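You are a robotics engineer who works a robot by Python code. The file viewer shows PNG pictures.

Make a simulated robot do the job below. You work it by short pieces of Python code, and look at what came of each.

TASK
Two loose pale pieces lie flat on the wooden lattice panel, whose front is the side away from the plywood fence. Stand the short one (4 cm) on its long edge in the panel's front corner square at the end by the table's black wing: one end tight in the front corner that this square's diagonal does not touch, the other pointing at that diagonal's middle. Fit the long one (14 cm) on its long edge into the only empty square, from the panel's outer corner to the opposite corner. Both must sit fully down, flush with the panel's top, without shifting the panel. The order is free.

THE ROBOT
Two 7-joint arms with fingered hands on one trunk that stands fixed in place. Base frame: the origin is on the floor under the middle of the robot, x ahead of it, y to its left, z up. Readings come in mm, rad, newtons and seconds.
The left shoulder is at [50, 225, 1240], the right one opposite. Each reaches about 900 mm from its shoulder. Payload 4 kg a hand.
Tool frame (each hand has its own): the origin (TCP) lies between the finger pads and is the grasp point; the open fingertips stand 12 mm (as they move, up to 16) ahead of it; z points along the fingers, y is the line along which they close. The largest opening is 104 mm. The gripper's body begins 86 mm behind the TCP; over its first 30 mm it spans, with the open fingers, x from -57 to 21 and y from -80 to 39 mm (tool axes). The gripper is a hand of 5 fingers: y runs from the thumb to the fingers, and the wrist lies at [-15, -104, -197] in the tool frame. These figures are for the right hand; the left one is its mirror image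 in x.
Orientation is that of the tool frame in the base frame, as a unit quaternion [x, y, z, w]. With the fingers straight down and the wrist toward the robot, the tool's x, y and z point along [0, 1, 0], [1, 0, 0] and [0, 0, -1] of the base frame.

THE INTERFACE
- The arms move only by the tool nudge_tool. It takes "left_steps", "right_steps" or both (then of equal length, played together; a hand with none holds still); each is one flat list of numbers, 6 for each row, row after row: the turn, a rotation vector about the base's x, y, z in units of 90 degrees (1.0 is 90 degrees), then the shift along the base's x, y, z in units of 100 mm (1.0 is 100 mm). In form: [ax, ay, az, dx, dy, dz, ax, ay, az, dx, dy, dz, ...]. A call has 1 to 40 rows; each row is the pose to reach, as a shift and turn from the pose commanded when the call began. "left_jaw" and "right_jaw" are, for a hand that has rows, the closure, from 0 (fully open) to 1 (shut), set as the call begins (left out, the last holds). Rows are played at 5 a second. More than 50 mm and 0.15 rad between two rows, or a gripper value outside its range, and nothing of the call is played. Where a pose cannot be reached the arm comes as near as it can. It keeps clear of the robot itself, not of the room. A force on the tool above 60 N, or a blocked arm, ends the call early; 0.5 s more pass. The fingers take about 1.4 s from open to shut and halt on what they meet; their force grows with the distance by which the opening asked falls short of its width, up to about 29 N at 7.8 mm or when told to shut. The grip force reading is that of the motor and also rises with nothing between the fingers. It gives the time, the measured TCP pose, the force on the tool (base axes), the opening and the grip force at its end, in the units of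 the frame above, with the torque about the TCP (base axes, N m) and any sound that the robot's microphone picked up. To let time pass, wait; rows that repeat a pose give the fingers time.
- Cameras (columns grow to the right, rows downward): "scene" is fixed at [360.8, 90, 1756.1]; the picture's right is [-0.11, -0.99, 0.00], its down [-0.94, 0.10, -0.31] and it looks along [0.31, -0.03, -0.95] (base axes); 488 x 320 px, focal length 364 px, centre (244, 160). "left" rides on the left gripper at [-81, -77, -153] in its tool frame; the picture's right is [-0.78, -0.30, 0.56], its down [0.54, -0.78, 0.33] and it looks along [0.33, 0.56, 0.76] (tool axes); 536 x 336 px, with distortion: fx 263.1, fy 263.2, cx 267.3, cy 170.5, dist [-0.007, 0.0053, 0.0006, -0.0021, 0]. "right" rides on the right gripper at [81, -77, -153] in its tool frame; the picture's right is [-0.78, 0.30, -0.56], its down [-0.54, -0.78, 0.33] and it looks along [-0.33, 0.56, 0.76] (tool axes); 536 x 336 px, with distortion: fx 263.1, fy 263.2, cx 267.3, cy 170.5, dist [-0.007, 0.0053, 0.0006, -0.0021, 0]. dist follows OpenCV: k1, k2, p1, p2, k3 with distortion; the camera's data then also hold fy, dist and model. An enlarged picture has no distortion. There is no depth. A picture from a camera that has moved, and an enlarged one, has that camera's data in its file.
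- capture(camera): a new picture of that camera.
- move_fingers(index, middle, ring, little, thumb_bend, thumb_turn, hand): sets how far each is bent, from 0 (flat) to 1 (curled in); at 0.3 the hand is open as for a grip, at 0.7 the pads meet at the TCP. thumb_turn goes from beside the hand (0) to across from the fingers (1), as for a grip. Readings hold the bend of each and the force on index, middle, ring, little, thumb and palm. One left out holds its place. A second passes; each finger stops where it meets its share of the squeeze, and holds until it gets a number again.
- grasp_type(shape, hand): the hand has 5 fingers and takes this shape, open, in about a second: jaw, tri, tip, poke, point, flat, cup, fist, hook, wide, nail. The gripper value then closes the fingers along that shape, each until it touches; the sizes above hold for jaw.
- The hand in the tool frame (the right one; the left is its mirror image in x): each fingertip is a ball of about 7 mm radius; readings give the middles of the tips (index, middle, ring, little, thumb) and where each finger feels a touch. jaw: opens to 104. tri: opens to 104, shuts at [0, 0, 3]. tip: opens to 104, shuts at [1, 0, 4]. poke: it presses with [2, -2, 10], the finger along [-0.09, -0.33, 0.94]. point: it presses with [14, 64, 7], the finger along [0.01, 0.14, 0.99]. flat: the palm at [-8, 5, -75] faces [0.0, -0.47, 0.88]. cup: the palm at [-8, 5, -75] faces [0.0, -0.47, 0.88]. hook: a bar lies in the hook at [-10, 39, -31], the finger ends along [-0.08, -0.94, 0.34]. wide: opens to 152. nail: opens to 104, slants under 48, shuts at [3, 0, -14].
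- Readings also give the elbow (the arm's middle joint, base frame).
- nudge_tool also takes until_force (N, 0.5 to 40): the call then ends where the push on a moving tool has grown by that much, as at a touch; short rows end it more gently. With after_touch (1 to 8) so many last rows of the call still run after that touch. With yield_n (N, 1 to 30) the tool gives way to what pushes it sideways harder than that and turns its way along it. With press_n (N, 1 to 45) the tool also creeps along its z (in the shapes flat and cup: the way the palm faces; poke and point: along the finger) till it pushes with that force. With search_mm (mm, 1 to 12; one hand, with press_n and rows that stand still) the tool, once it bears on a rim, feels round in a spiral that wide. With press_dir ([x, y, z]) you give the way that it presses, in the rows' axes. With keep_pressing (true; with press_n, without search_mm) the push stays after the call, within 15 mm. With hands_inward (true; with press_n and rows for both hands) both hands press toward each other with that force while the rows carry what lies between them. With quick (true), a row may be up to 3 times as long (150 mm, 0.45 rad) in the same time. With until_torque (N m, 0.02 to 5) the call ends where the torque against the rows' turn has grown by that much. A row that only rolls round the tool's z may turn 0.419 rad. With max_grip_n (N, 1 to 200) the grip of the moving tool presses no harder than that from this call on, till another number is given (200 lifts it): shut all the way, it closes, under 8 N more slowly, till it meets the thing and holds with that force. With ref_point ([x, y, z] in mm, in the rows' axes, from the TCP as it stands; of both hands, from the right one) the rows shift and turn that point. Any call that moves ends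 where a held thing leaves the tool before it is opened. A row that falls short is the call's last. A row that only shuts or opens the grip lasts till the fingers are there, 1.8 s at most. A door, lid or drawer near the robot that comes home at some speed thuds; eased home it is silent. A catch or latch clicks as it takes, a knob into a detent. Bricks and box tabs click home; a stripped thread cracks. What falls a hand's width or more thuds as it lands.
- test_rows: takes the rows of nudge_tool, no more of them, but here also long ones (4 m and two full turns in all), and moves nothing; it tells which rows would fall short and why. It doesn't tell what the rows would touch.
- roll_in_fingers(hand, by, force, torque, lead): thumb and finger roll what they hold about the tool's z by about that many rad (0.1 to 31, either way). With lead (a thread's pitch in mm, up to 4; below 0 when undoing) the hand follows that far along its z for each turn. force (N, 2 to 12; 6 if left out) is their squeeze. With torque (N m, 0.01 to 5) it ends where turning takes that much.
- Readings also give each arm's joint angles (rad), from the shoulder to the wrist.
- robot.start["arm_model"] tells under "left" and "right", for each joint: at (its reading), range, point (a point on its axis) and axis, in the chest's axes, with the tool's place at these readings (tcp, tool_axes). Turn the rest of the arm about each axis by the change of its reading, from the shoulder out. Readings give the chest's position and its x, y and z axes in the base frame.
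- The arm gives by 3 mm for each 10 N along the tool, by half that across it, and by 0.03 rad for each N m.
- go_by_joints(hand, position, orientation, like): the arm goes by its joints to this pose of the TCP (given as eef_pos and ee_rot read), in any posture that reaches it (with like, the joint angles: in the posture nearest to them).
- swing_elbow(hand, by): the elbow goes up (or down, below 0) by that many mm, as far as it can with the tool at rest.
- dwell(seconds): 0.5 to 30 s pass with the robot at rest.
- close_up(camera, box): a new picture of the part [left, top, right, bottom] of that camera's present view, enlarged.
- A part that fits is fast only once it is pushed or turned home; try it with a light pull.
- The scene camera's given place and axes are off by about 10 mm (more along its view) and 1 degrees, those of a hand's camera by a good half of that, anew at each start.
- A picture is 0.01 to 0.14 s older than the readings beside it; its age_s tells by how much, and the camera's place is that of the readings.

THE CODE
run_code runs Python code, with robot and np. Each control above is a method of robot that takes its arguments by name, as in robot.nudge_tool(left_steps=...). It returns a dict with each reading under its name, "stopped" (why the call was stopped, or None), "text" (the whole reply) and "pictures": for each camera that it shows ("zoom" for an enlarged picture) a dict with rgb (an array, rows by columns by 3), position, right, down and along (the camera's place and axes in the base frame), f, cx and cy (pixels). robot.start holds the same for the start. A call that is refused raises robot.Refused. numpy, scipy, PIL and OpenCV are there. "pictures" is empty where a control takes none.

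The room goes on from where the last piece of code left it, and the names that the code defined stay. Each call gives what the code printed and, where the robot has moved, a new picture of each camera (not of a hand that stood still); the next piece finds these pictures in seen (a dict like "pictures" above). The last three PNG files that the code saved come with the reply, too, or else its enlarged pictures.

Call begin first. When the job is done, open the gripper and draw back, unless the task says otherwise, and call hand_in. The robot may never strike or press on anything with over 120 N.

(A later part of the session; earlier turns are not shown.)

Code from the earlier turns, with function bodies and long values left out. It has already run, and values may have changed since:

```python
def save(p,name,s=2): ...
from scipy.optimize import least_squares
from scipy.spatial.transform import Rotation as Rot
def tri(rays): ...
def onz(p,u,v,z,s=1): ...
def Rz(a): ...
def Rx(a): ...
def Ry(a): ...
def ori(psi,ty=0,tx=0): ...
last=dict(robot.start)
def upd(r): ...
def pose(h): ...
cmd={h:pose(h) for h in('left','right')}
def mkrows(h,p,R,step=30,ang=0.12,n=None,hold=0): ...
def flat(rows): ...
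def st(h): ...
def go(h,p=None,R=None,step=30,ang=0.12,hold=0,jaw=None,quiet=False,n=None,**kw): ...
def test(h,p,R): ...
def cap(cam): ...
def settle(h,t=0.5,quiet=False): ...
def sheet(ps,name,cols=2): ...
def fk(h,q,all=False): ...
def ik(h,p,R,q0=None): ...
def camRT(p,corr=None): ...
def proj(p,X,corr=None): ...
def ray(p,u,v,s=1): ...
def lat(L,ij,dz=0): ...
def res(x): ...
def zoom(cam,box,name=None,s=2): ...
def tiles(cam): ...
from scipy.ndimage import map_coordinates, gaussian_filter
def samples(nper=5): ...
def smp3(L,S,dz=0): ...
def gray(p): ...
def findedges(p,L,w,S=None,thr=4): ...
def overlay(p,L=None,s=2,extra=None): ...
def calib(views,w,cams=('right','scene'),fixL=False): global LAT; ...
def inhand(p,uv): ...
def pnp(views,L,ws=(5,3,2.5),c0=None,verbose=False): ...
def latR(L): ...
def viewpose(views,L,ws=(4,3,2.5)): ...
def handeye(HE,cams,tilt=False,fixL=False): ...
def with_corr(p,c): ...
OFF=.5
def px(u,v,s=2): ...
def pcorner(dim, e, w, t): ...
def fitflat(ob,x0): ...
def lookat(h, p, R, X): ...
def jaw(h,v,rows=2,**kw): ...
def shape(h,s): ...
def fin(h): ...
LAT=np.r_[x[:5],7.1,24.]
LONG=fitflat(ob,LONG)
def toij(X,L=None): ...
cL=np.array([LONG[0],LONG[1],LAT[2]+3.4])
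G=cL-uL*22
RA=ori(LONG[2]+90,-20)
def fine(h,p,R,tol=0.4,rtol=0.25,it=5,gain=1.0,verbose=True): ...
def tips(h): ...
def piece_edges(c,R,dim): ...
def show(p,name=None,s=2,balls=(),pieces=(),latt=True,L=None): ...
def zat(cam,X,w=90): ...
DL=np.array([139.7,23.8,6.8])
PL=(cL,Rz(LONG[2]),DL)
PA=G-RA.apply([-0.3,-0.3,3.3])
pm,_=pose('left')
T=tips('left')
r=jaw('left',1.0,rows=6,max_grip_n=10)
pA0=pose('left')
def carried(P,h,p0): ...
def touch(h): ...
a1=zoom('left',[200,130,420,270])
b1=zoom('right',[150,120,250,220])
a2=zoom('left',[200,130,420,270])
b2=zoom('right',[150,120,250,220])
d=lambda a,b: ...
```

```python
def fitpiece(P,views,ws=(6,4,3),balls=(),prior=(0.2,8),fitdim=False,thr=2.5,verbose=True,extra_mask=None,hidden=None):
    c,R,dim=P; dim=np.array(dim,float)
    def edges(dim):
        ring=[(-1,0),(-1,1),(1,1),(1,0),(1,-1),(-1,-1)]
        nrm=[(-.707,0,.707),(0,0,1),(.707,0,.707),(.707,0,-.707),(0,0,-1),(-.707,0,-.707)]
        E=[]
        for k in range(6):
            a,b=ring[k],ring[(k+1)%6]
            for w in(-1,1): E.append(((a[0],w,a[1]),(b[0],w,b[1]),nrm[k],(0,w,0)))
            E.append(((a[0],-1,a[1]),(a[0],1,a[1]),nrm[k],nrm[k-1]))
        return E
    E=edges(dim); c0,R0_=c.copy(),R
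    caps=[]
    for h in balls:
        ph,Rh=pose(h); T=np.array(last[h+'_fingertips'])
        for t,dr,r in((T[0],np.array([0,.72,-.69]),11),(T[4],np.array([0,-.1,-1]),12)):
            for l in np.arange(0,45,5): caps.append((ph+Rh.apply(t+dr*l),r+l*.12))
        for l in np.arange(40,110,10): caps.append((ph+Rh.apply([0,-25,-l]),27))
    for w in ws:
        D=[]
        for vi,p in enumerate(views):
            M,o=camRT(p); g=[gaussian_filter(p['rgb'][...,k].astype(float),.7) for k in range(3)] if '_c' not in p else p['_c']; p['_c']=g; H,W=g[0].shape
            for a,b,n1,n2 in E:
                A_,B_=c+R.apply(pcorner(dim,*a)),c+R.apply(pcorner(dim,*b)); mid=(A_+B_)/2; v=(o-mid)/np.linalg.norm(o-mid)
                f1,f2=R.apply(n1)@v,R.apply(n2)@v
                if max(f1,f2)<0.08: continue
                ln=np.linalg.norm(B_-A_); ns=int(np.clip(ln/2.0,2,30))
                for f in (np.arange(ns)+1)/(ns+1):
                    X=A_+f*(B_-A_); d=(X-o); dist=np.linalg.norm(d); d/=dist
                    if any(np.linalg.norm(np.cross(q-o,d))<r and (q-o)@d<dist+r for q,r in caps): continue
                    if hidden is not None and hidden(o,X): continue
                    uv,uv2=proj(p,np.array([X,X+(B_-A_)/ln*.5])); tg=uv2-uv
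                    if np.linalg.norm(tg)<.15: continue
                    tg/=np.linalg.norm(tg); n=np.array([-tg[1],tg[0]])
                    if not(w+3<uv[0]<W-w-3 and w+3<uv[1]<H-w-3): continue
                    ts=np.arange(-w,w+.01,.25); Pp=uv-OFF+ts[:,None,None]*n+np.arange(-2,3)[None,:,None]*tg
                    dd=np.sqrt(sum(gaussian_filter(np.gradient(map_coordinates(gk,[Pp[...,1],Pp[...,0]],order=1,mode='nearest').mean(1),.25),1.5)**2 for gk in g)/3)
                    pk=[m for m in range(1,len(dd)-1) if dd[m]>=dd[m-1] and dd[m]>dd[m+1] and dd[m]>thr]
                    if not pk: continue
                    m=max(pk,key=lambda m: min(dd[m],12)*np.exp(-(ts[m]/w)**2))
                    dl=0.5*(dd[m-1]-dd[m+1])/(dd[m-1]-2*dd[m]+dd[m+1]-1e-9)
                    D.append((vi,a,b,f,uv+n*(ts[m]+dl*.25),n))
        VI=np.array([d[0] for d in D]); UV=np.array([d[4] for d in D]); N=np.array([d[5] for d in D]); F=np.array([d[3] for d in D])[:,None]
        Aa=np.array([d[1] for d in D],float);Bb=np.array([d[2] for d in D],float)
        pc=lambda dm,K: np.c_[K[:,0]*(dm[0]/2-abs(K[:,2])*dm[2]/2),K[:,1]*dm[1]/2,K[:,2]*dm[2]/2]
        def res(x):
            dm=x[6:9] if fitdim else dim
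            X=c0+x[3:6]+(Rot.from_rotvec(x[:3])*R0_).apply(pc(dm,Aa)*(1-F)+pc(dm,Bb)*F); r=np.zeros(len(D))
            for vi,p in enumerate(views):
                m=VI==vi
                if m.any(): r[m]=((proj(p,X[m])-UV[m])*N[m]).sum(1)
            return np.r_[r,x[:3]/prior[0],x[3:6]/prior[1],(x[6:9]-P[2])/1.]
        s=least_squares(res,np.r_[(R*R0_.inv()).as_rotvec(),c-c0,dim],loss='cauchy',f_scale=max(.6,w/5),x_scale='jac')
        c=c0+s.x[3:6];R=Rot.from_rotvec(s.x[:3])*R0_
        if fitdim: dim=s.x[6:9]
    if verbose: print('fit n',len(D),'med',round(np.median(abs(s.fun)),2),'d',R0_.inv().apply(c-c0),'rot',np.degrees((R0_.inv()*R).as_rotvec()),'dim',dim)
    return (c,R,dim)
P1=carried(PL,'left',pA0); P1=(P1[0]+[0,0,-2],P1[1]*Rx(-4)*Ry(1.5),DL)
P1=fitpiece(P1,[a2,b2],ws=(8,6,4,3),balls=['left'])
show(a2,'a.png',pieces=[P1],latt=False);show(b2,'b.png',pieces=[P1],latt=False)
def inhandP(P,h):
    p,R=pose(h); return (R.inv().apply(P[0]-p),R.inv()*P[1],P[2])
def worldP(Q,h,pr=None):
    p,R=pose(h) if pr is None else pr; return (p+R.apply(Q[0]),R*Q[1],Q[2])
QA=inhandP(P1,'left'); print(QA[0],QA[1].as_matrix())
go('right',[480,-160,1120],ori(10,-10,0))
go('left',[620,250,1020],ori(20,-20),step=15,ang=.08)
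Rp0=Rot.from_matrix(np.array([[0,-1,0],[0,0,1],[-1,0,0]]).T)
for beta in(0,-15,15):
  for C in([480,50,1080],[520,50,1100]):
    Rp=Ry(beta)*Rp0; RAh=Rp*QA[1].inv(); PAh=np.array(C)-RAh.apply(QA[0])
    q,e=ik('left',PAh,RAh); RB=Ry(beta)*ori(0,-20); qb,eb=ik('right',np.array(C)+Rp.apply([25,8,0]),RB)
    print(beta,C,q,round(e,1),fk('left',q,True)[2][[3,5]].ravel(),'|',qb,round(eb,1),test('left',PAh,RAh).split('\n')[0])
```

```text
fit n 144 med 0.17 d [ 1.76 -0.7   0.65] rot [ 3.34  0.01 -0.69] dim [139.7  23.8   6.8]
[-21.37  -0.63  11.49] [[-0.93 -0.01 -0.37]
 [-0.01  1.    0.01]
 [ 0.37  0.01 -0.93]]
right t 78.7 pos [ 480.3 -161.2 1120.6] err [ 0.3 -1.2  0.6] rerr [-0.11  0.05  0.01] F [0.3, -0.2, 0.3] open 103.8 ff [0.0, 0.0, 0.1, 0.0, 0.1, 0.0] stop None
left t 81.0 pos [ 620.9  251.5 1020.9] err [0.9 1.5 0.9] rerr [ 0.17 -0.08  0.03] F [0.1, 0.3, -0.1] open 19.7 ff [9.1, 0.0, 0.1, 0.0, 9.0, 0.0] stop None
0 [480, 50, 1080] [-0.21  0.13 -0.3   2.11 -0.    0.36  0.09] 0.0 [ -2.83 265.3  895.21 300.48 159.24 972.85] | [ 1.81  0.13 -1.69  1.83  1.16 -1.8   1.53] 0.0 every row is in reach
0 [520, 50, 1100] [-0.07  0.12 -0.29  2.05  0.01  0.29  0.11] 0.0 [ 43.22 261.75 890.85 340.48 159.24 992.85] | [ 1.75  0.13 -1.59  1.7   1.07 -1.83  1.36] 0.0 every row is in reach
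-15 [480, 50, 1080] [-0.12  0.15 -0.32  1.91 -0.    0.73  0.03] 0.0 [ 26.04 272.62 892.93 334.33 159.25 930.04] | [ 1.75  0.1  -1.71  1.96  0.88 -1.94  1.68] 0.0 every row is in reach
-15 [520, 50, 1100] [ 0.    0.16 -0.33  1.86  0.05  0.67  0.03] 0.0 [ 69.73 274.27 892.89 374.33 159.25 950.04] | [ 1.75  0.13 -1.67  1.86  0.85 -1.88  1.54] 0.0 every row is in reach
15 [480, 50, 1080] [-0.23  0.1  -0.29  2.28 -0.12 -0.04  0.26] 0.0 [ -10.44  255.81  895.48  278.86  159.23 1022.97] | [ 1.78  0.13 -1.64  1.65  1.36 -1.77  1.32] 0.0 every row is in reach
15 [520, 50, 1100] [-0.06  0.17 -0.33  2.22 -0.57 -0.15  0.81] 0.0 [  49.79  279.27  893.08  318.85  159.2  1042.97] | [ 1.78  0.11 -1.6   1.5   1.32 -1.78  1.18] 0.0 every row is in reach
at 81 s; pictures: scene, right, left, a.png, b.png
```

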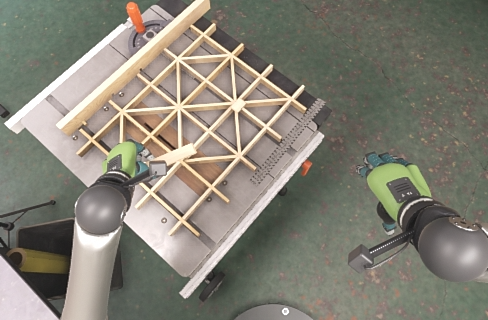

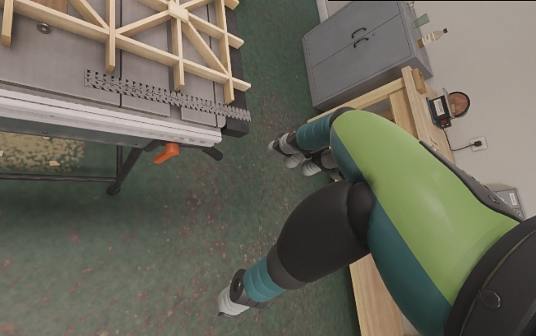

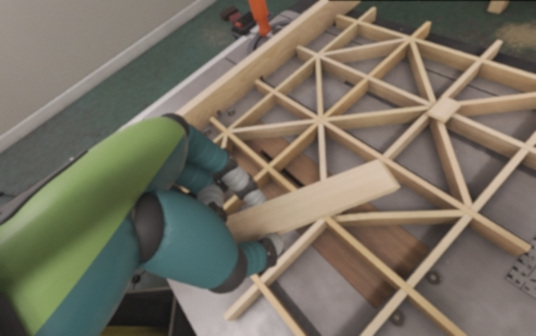

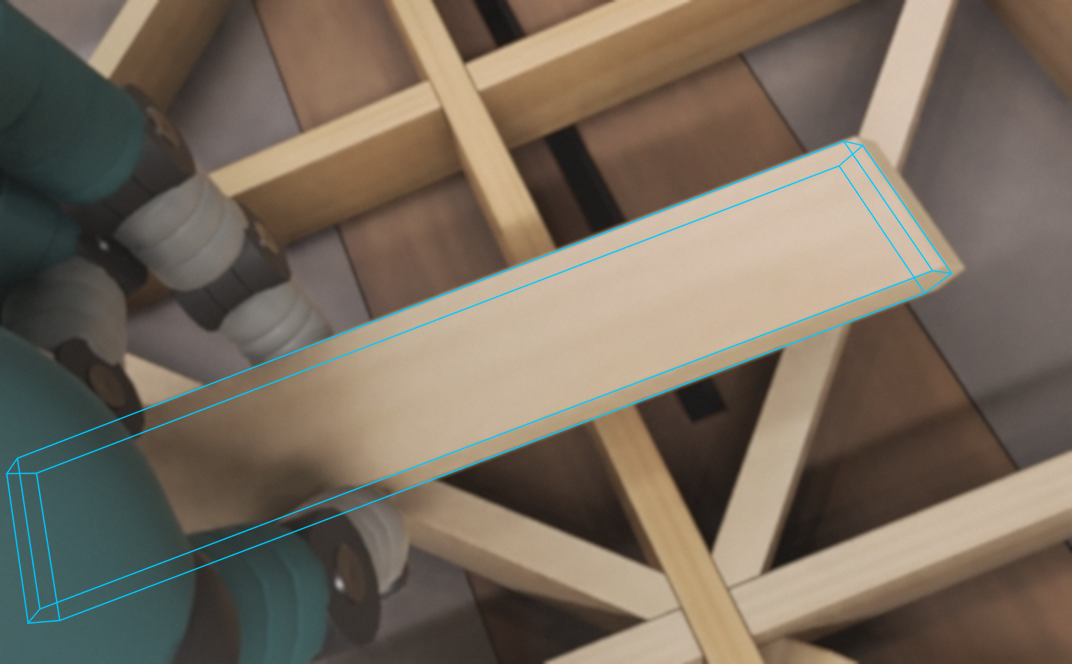

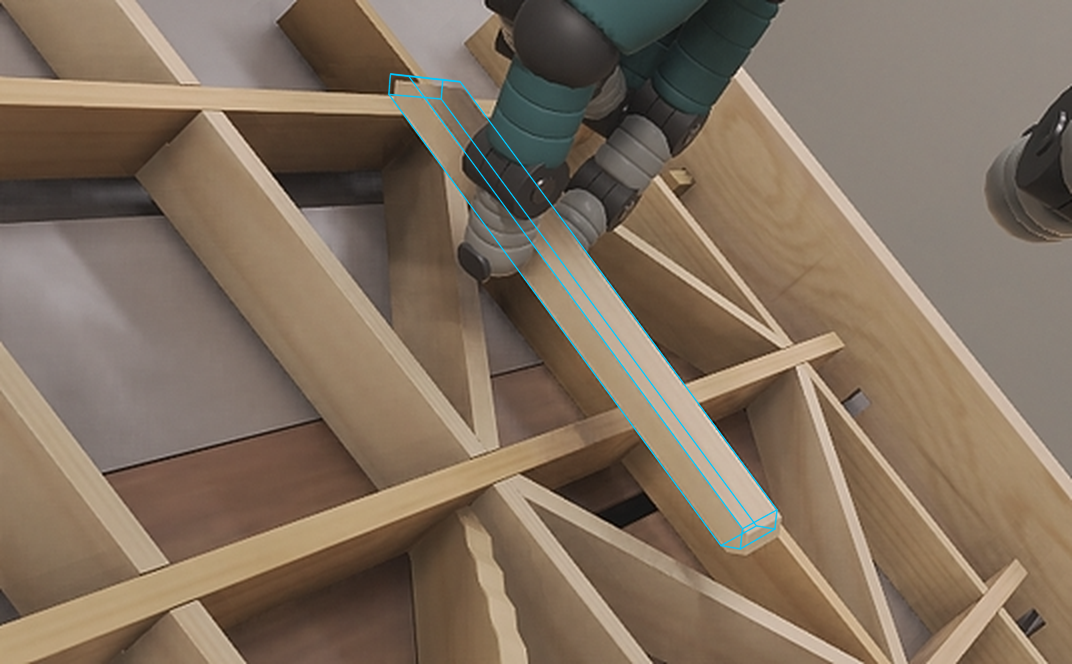

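```python
QA=(QA[0]+QA[1].apply([1.7,0,0]),QA[1],DL)
beta=10; C=np.array([530,80,1070.])
Rp=Ry(beta)*Rp0; RAh=Rp*QA[1].inv(); PAh=C-RAh.apply(QA[0])
print(test('left',PAh+[0,0,20],RAh))
shape('right','tip'); jaw('right',0.68); fin('right')
go('left',PAh+[20,40,30],Ry(30)*RAh,step=15,ang=.08); print(last['left_elbow'],last['left_joint angles'])
go('left',PAh,RAh,step=15,ang=.08,hold=2); print(last['left_elbow'],last['left_joint angles']); fin('left')
show(zat('left',C,260),'a.png',pieces=[worldP(QA,'left')],latt=False)
```

```text
every row is in reach
left fingertips at the last pose, as now bent (base frame): [[534.0, 104.0, 1106.0], [477.0, 134.0, 1096.0], [476.0, 152.0, 1095.0], [476.0, 165.0, 1093.0], [526.0, 103.0, 1073.0]]
tip open 30.0 bend [0.57, 0.93, 0.95, 0.96, 0.58, 1.0] tips [[-0.5, 23.8, 4.1], [-9.0, -4.1, -47.1], [-24.6, -7.1, -54.6], [-36.9, -7.7, -61.6], [0.8, -24.7, 3.6]] f [0.0, 0.0, 0.0, 0.0, 0.1, 0.2] 0.1
left t 86.9 pos [ 547.1  144.3 1101.9] err [-0.17 -1.51  1.13] rerr [-0.13  0.09  0.01] F [-0.6, -0.1, -0.8] open 19.7 ff [8.8, 0.1, 0.0, 0.0, 8.9, 0.1] stop None
[132.4, 399.5, 946.7] [0.201, 0.536, -0.291, 2.311, 0.089, -0.764, 0.752]
left t 88.8 pos [ 527.4  106.5 1070. ] err [ 0.13  0.69 -0.77] rerr [ 0.11 -0.03  0.25] F [-0.5, 0.6, 0.0] open 19.7 ff [8.6, 0.1, 0.0, 0.1, 8.8, 0.0] stop None
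[28.6, 269.7, 893.2] [-0.115, 0.134, -0.197, 2.091, -0.37, 0.134, 0.595]
tip open 19.7 bend [0.63, 1.0, 1.0, 1.0, 0.62, 1.0] tips [[0.3, 15.5, 3.9], [8.1, -2.4, -58.1], [24.8, -3.9, -65.0], [36.8, -6.0, -69.8], [-1.8, -18.0, 2.3]] f [8.6, 0.1, 0.0, 0.1, 8.8, 0.0] 9.8
at 89 s; pictures: scene, right, left, a.png
```

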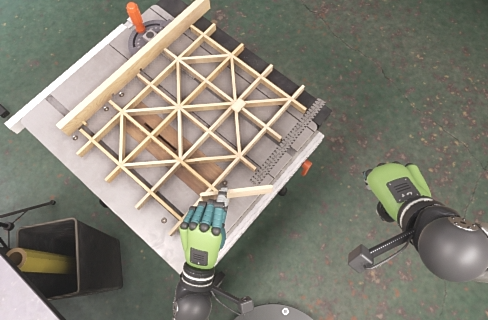

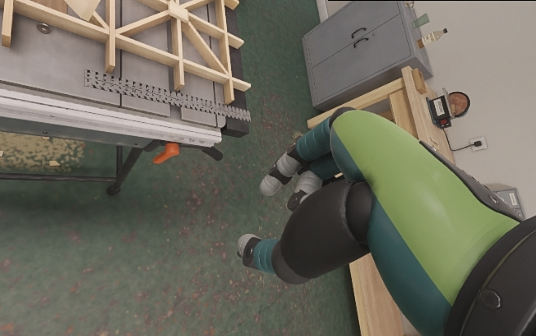

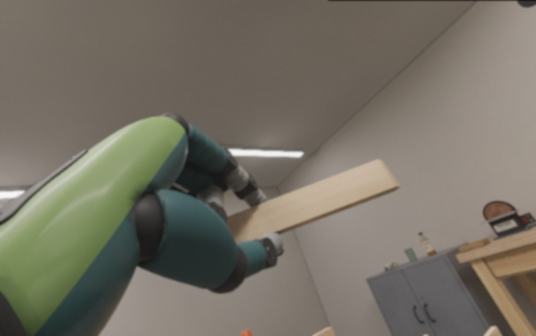

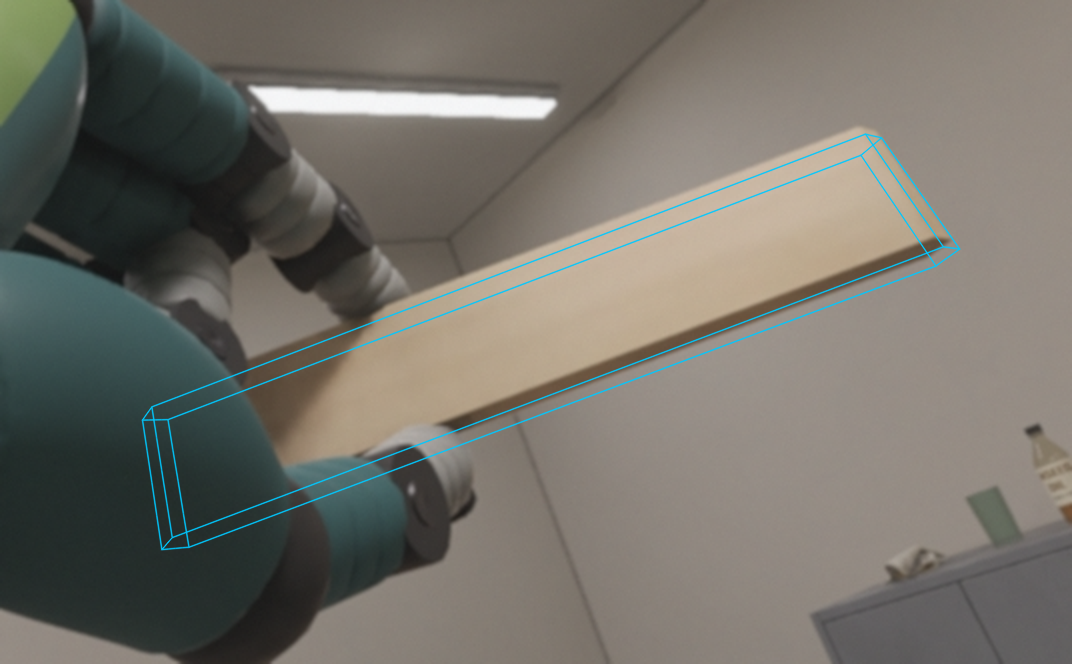

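```python
settle('left')
PW=worldP(QA,'left')
RB=PW[1]*Rp0.inv()*ori(0,-20)
GB=PW[0]+PW[1].apply([16,4,0]); up=PW[1].apply([0,1,0])
PB=GB-RB.apply([0,-0.4,3.8])
print(PB,test('right',PB+up*70+[0,-30,0],RB).split('\n')[0])
go('right',PB+up*70+[0,-30,0],RB)
go('right',PB+up*35,RB,step=12,hold=2); settle('right')
vl=zat('left',PW[0]+[0,0,10],280); vr=zat('right',PW[0],240); vs_=zat('scene',PW[0],100)
PW=fitpiece(PW,[vl,vr],ws=(7,5,3),balls=['left','right'])
show(vl,'a.png',pieces=[PW],latt=False,balls=['left','right']);show(vr,'b.png',pieces=[PW],latt=False,balls=['left','right']);show(vs_,'c.png',pieces=[PW],latt=False,balls=['left','right'])
```

```text
left t 89.3 pos [ 527.4  106.3 1070.1] err [ 0.13  0.49 -0.67] rerr [0.06 0.04 0.19] F [-0.4, 0.0, -0.6] open 19.7 ff [8.7, 0.1, 0.0, 0.0, 8.7, 0.1] stop None
[ 531.98   65.8  1076.67] every row is in reach
right t 91.2 pos [ 544.3   34.8 1146.8] err [ 0.12 -0.97  1.2 ] rerr [0.03 0.23 0.14] F [-0.3, -0.4, 0.2] open 30.6 ff [0.0, 0.1, 0.0, 0.1, 0.0, 0.1] stop None
right t 92.5 pos [ 538.9   67.3 1110.6] err [ 0.82  1.51 -0.54] rerr [ 0.19 -0.09  0.18] F [-0.3, -0.7, -0.6] open 30.6 ff [0.0, 0.1, 0.1, 0.0, 0.0, 0.1] stop None
right t 93.0 pos [ 538.8   67.3 1110.7] err [ 0.72  1.51 -0.44] rerr [ 0.19 -0.09  0.18] F [0.7, 0.1, 0.3] open 30.6 ff [0.0, 0.0, 0.0, 0.0, 0.0, 0.1] stop None
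fit n 75 med 0.31 d [-1.52 -0.56  2.39] rot [ 2.75 -0.59  0.22] dim [139.7  23.8   6.8]
at 93 s; pictures: scene, right, a.png, b.png, c.png
```

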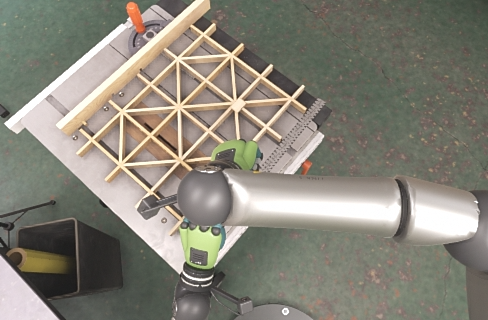

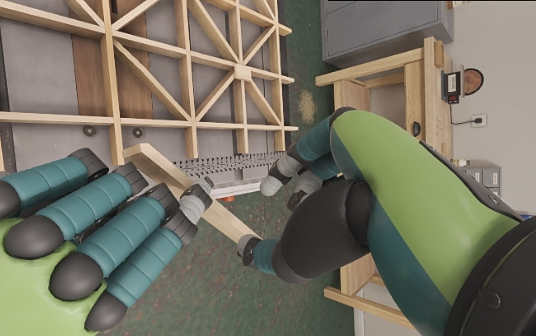

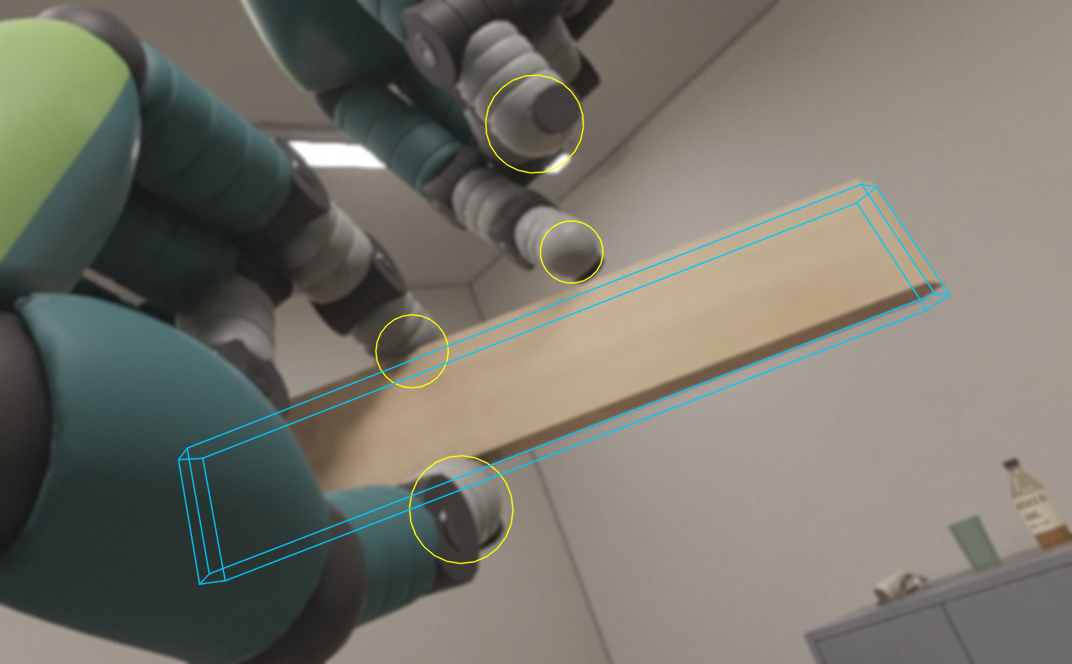

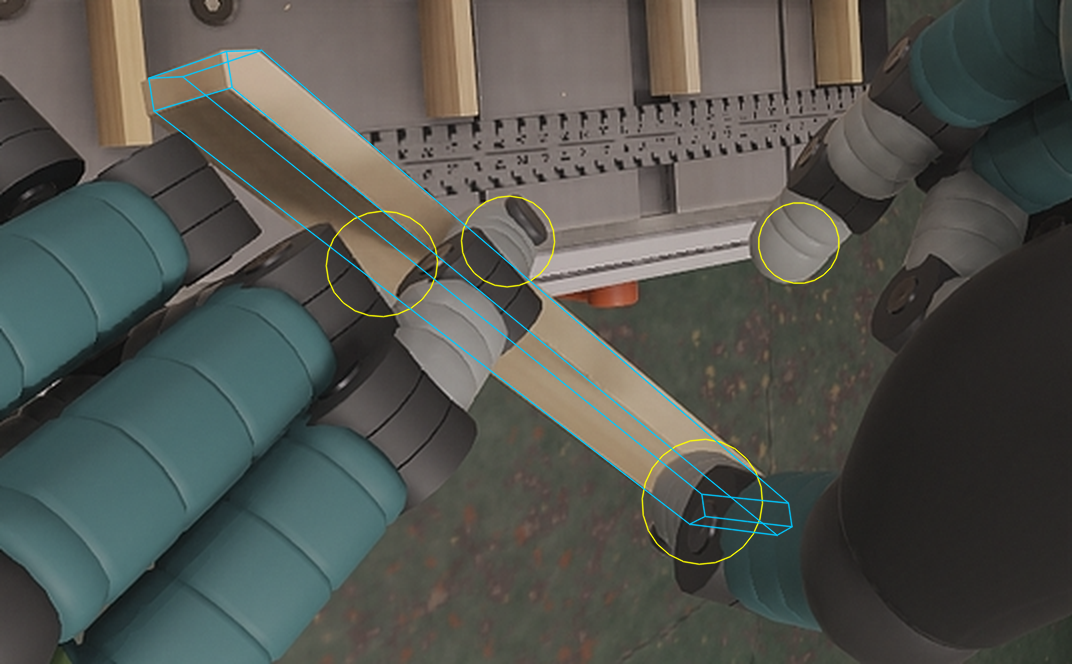

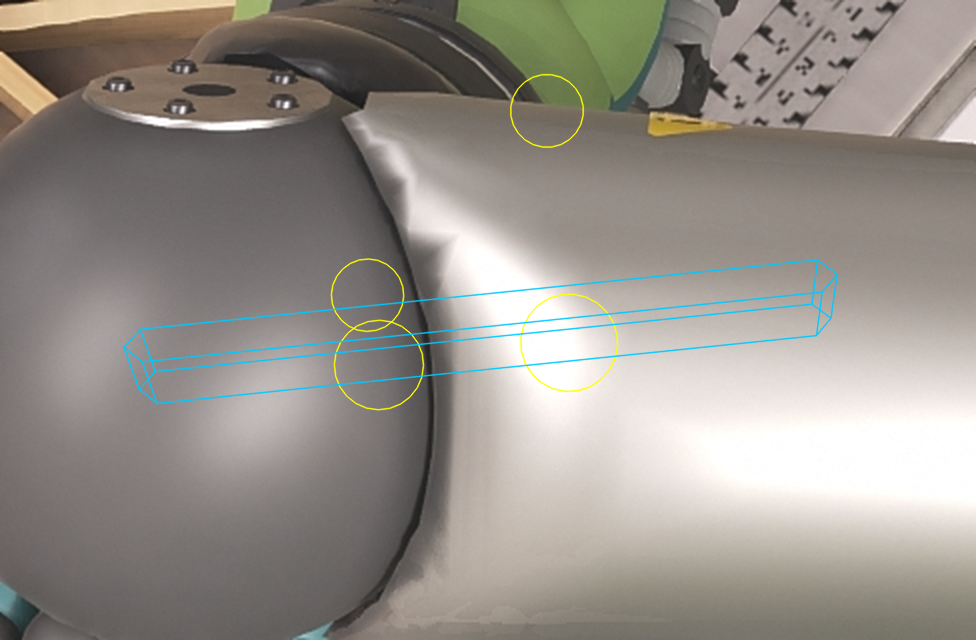

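```python
P2=(PW[0]+PW[1].apply([0,2.2,-0.5]),PW[1],DL)
P2=fitpiece(P2,[vl,vr],ws=(7,5,3),balls=['left','right'],thr=1.5)
PW=P2
RB=PW[1]*Rp0.inv()*ori(0,-20)
GB=PW[0]+PW[1].apply([16,4,0]); up=PW[1].apply([0,1,0])
PB=GB-RB.apply([0,-0.4,3.8])
go('right',PB+up*12,RB,step=6,hold=2,until_force=5)
go('right',cmd['right'][0]+PB-pose('right')[0],RB,step=4,hold=2,until_force=5); settle('right')
print(PW[1].inv().apply(tips('right')[[0,4]]-PW[0]))
vl=zat('left',PW[0]+[0,0,10],280); vr=zat('right',PW[0],240)
show(vl,'a.png',pieces=[PW],latt=False,balls=['left','right']);show(vr,'b.png',pieces=[PW],latt=False,balls=['left','right'])
```

```text
fit n 136 med 0.28 d [-0.67 -0.5   1.89] rot [-2.04 -0.1  -0.07] dim [139.7  23.8   6.8]
right t 94.5 pos [ 531.1   68.  1090.5] err [ 1.05 -0.03  0.17] rerr [-0.25  0.2   0.39] F [-0.4, -0.7, -0.9] open 30.6 ff [0.0, 0.0, 0.0, 0.0, 0.0, 0.0] stop None
right t 95.8 pos [ 527.5   67.4 1077.8] err [ 0.45 -0.64 -0.52] rerr [-0.17  0.28  0.37] F [-0.1, 0.1, 0.1] open 30.6 ff [0.1, 0.1, 0.0, 0.0, 0.0, 0.0] stop None
right t 96.4 pos [ 527.6   67.3 1077.7] err [ 0.55 -0.74 -0.62] rerr [-0.17  0.28  0.37] F [-0.6, -0.2, -0.5] open 30.6 ff [0.1, 0.0, 0.0, 0.0, 0.1, 0.1] stop None
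[[ 17.16   2.92 -23.83]
 [ 16.05   3.18  24.67]]
at 96 s; pictures: scene, right, a.png, b.png
```

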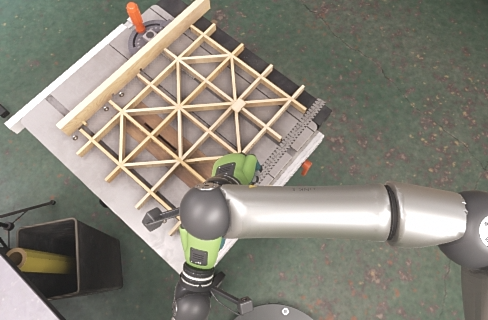

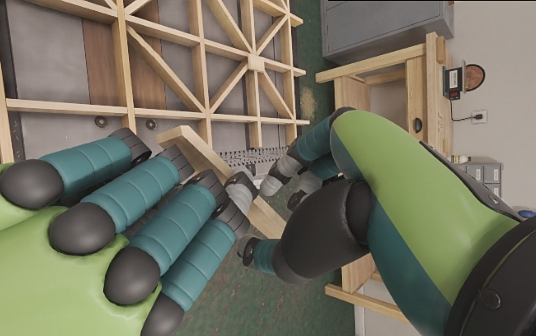

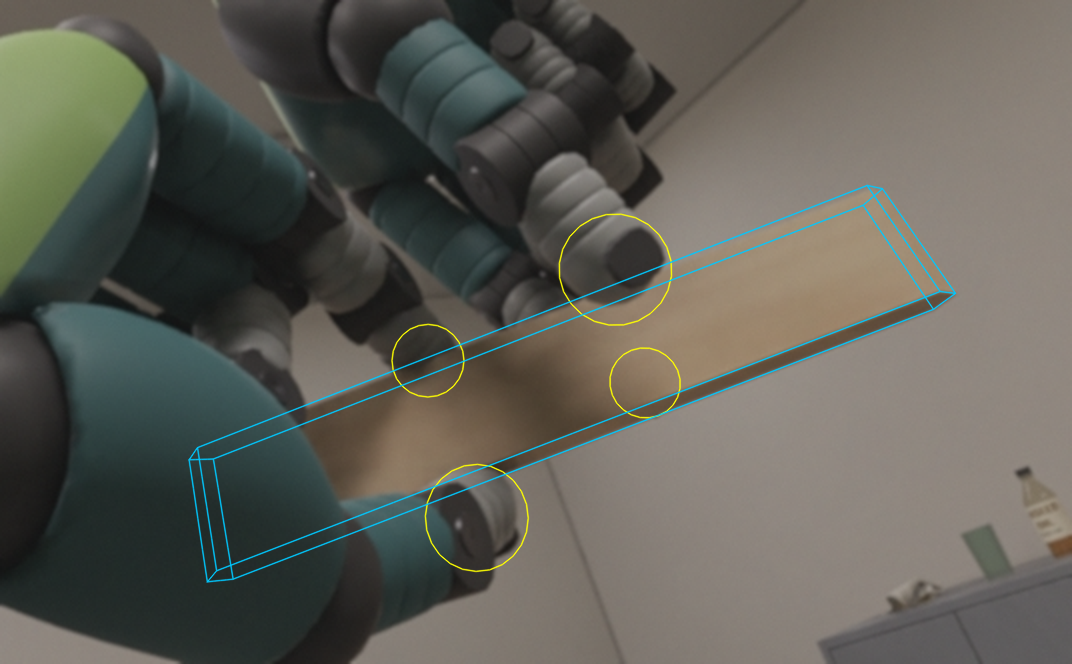

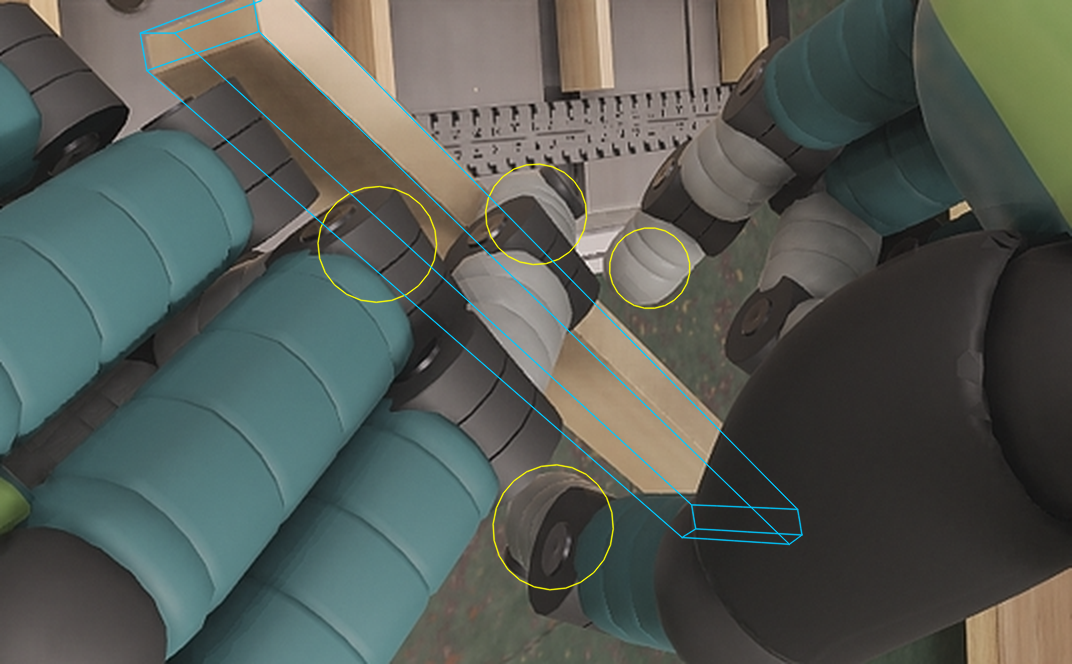

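```python
go('right',cmd['right'][0]+PW[1].apply([0,0.5,-0.8]),hold=2)
jaw('right',1.0,rows=6,max_grip_n=10); st('right'); fin('right'); st('left'); print(touch('right'),touch('left'))
vl=zat('left',PW[0]+[0,0,10],280); vr=zat('right',PW[0],240)
show(vl,'a.png',pieces=[PW],latt=False,balls=['left','right']);show(vr,'b.png',pieces=[PW],latt=False,balls=['left','right'])
```

```text
right t 97.0 pos [ 527.6   67.3 1077.8] err [-0.32 -0.74 -0.88] rerr [-0.17  0.28  0.37] F [-1.1, 0.9, -0.1] open 30.6 ff [0.0, 0.0, 0.0, 0.0, 0.0, 0.1] stop None
right t 99.6 pos [ 527.8   67.  1077.6] err [-0.12 -1.04 -1.08] rerr [-0.26  0.17  0.23] F [0.2, -1.3, -1.1] open 1.1 ff [10.5, 0.0, 0.0, 0.0, 9.4, 0.0] stop None
tip open 1.1 bend [0.68, 1.0, 1.0, 1.0, 0.68, 1.0] tips [[3.0, 6.9, 5.3], [-9.5, -3.4, -58.2], [-25.2, -6.4, -64.4], [-36.8, -7.6, -70.6], [1.2, -10.2, 2.8]] f [10.5, 0.0, 0.0, 0.0, 9.4, 0.0] 9.5
left t 99.6 pos [ 527.4  105.6 1071. ] err [ 0.13 -0.21  0.23] rerr [ 0.08  0.09 -0.36] F [-1.3, 0.9, -0.4] open 19.4 ff [9.8, 0.1, 0.1, 0.0, 9.8, 0.0] stop None
['right_touch: [[2.7, 2.0, 4.5], -, -, -, [0.1, -5.0, 2.9]]'] ['left_touch: [[-0.4, 10.8, 3.5], -, -, -, [-0.1, -11.8, 2.5]]']
at 100 s; pictures: scene, right, a.png, b.png
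```

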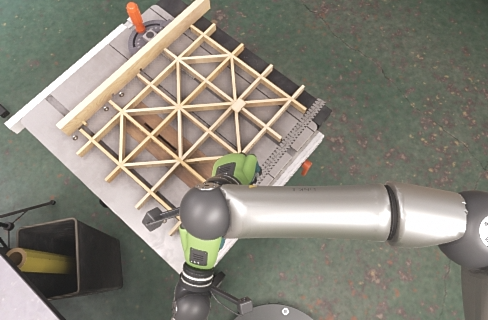

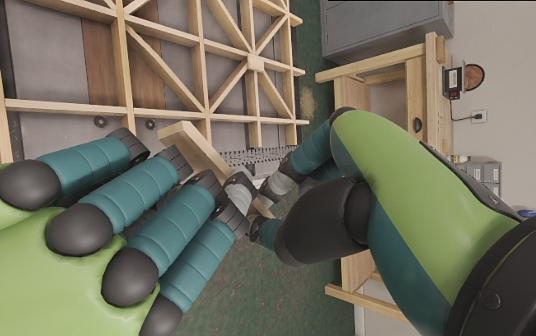

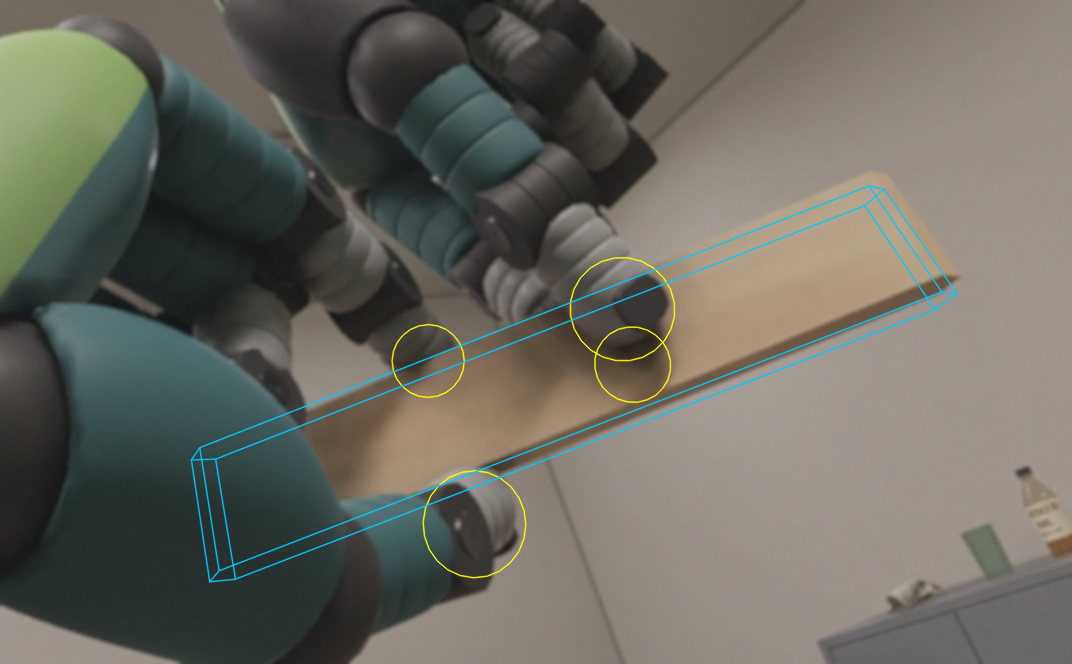

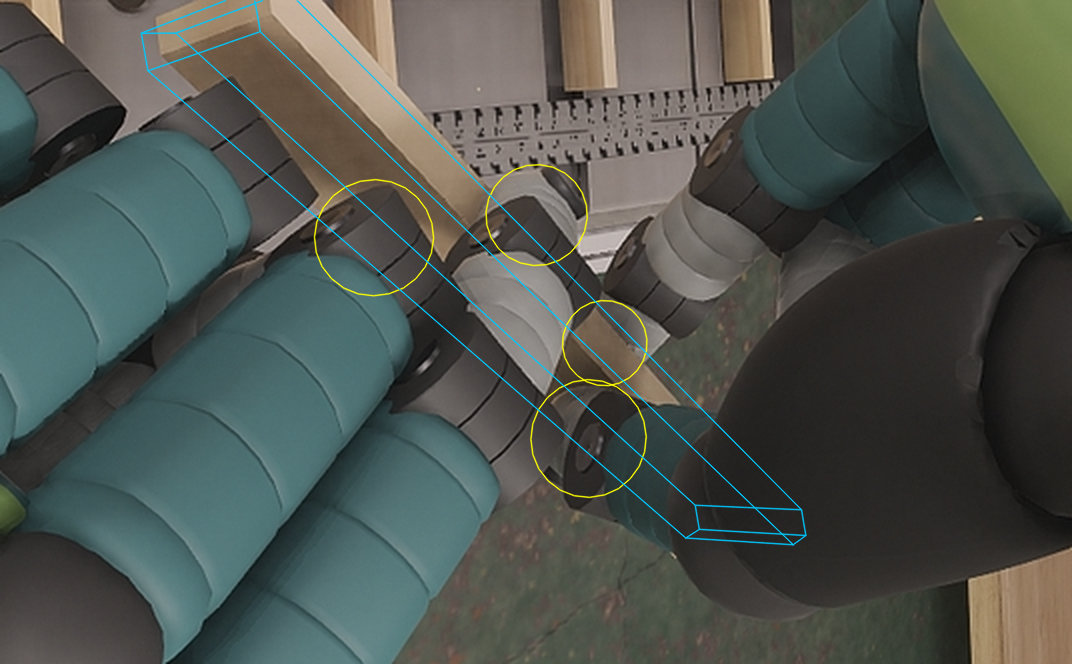

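```python
jaw('left',0.6,rows=5); fin('left'); fin('right'); print(touch('right'))
pl,Rl=cmd['left']
go('left',pl+Rl.apply([0,0,-50]),step=8,hold=2); fin('right')
vl=zat('left',PW[0]+[0,0,10],240); vr=zat('right',PW[0],260)
show(vl,'a.png',pieces=[PW],latt=False,balls=['left','right']);show(vr,'b.png',pieces=[PW],latt=False,balls=['left','right'])
```

```text
tip open 41.5 bend [0.54, 0.93, 0.95, 0.96, 0.54, 1.0] tips [[-0.3, 26.7, 4.3], [7.7, -3.7, -47.2], [25.0, -6.7, -54.7], [36.1, -9.4, -62.1], [-0.3, -29.0, 3.8]] f [0.0, 0.0, 0.0, 0.1, 0.0, 0.1] 0.1
tip open 1.1 bend [0.69, 1.0, 1.0, 1.0, 0.68, 1.0] tips [[3.0, 6.9, 5.3], [-9.5, -3.4, -58.2], [-25.0, -5.3, -65.7], [-36.8, -4.8, -71.5], [-0.1, -10.0, 3.2]] f [9.9, 0.0, 0.1, 0.0, 9.8, 0.1] 10.1
['right_touch: [[2.2, 1.7, 3.8], -, -, -, [1.4, -4.8, 2.6]]']
left t 103.7 pos [ 481.4  124.  1079.5] err [ 0.04 -0.2   1.39] rerr [ 0.13  0.02 -0.29] F [0.4, 1.5, 0.3] open 41.5 ff [0.0, 0.0, 0.0, 0.1, 0.1, 0.0] stop None
tip open 1.1 bend [0.69, 1.0, 1.0, 1.0, 0.68, 1.0] tips [[3.0, 6.9, 5.3], [-9.5, -3.4, -58.2], [-25.0, -5.3, -65.7], [-36.8, -4.8, -71.5], [1.6, -9.9, 3.7]] f [9.9, 0.1, 0.0, 0.1, 10.0, 0.0] 10.2
at 104 s; pictures: scene, left, a.png, b.png
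```

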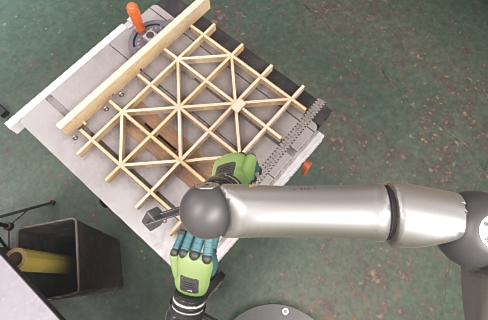

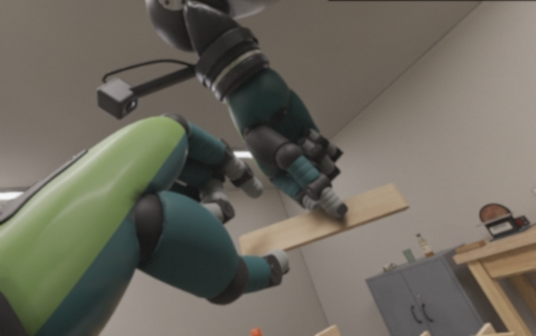

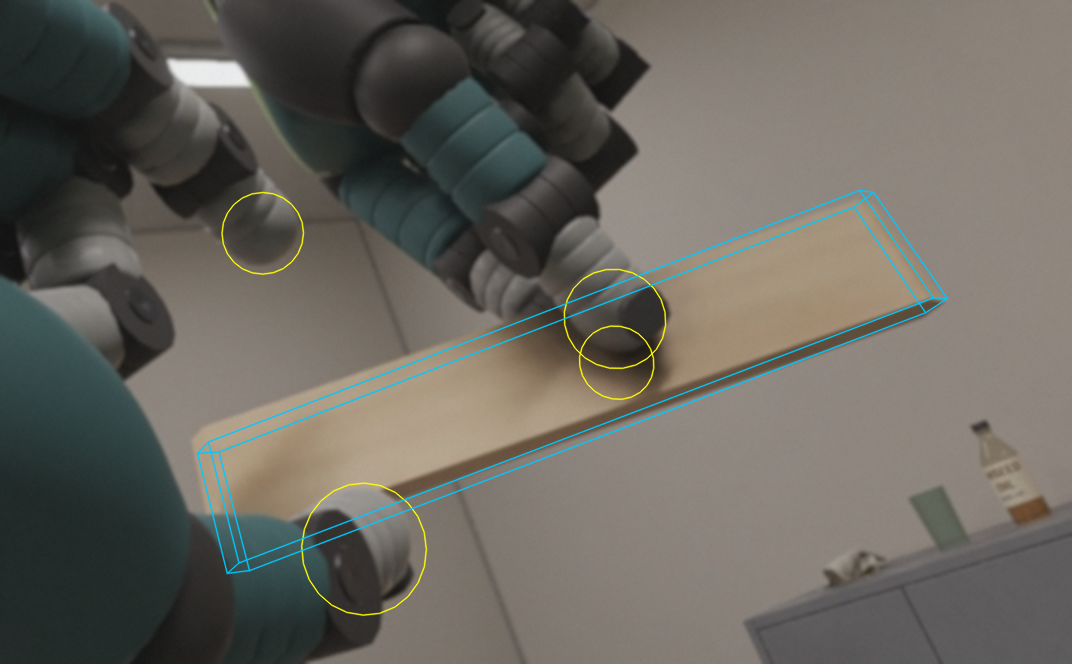

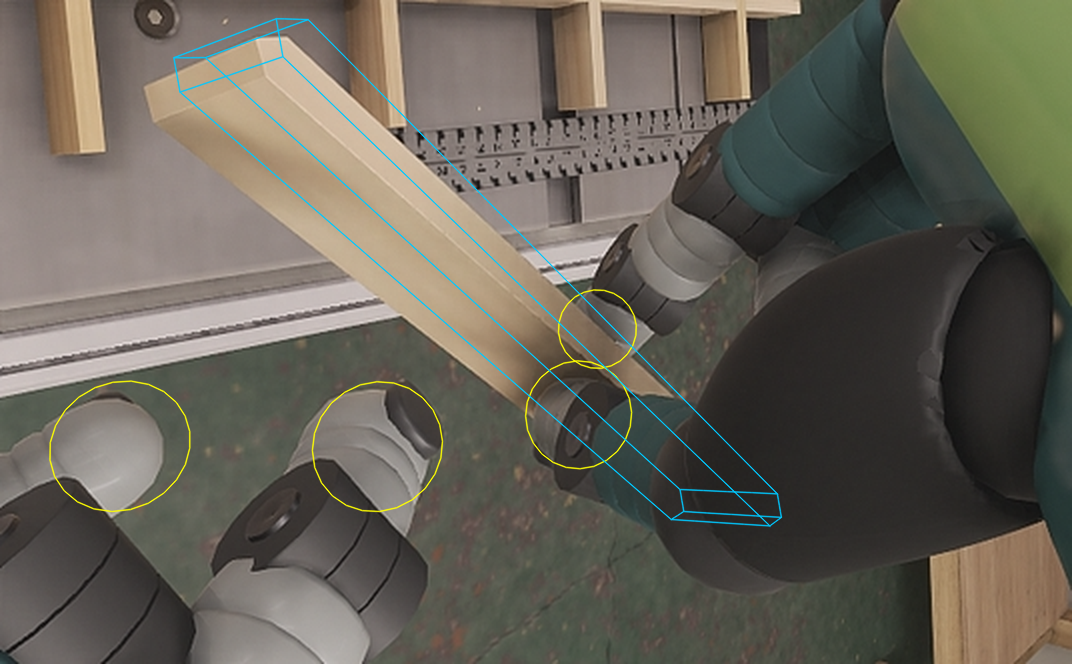

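```python
def fitpts(P,ob,prior=(0.3,10),verbose=True):
    c0,R0_,dim=P
    def res(x):
        R=Rot.from_rotvec(x[:3])*R0_
        return np.concatenate([proj(v,c0+x[3:]+R.apply(pcorner(dim,*k)))[0]-px(*uv) for v,k,uv in ob]+[x[:3]/prior[0],x[3:]/prior[1]])
    s=least_squares(res,np.zeros(6)); R=Rot.from_rotvec(s.x[:3])*R0_
    if verbose: print('pts',s.fun[:-6],'d',R0_.inv().apply(s.x[3:]),np.degrees((R0_.inv()*R).as_rotvec()))
    return (c0+s.x[3:],R,dim)
ob=[(vr,(-1,1,0),(258,39)),(vr,(-1,1,1),(265,76)),(vr,(-1,1,-1),(284,38)),(vr,(-1,-1,0),(144,88)),(vr,(-1,-1,1),(154,123)),
    (vl,(1,1,1),(860,192)),(vl,(1,-1,0),(944,300)),(vl,(1,-1,-1),(922,318)),(vl,(-1,1,1),(203,428)),(vl,(-1,1,0),(192,440))]
P3=fitpts(PW,ob); P3=fitpiece(P3,[vl,vr],ws=(4,3),balls=['left','right'],thr=1.5)
QB=inhandP(P3,'right'); print(QB[0],QB[1].as_matrix())
show(vl,'a.png',pieces=[P3],latt=False);show(vr,'b.png',pieces=[P3],latt=False)
# target
ca=lat(LAT,(0,0))[0]; cb=lat(LAT,(1,1))[0]; uT=(cb-ca)/np.linalg.norm(cb-ca); cT=(ca+cb)/2-[0,0,12]
RT=Rot.from_matrix(np.array([uT,[0,0,1],np.cross(uT,[0,0,1])]).T)
def handfor(c,R,Q): Rh=R*Q[1].inv(); return np.array(c)-Rh.apply(Q[0]),Rh
pT,RhT=handfor(cT,RT,QB); print(cT,uT,pT,RhT.as_matrix(),ik('right',pT,RhT))
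```

```text
pts [-0.35  0.34  0.96  1.04  2.25  0.52  0.74  0.06  0.16  0.01 -1.66  1.48  0.88  0.17  1.08 -1.12 -2.73  1.56 -2.91  2.03] d [-0.68  0.03  2.79] [-5.13  2.39 -0.41]
fit n 163 med 0.23 d [-0.59  0.31  0.39] rot [ 0.17  0.02 -0.38] dim [139.7  23.8   6.8]
[16.52 -4.43  1.8 ] [[-0.93 -0.36 -0.06]
 [ 0.04  0.08 -1.  ]
 [ 0.36 -0.93 -0.06]]
[597.33 215.58 871.21] [ 1.   -0.03  0.  ] [612.32 218.42 879.13] [[-0.93  0.06  0.36]
 [ 0.09  0.99  0.05]
 [-0.36  0.08 -0.93]] (array([ 1.25, -0.09, -1.63,  0.95,  1.35, -0.57, -0.55]), np.float64(0.003197159943911517))
at 104 s; pictures: a.png, b.png
```

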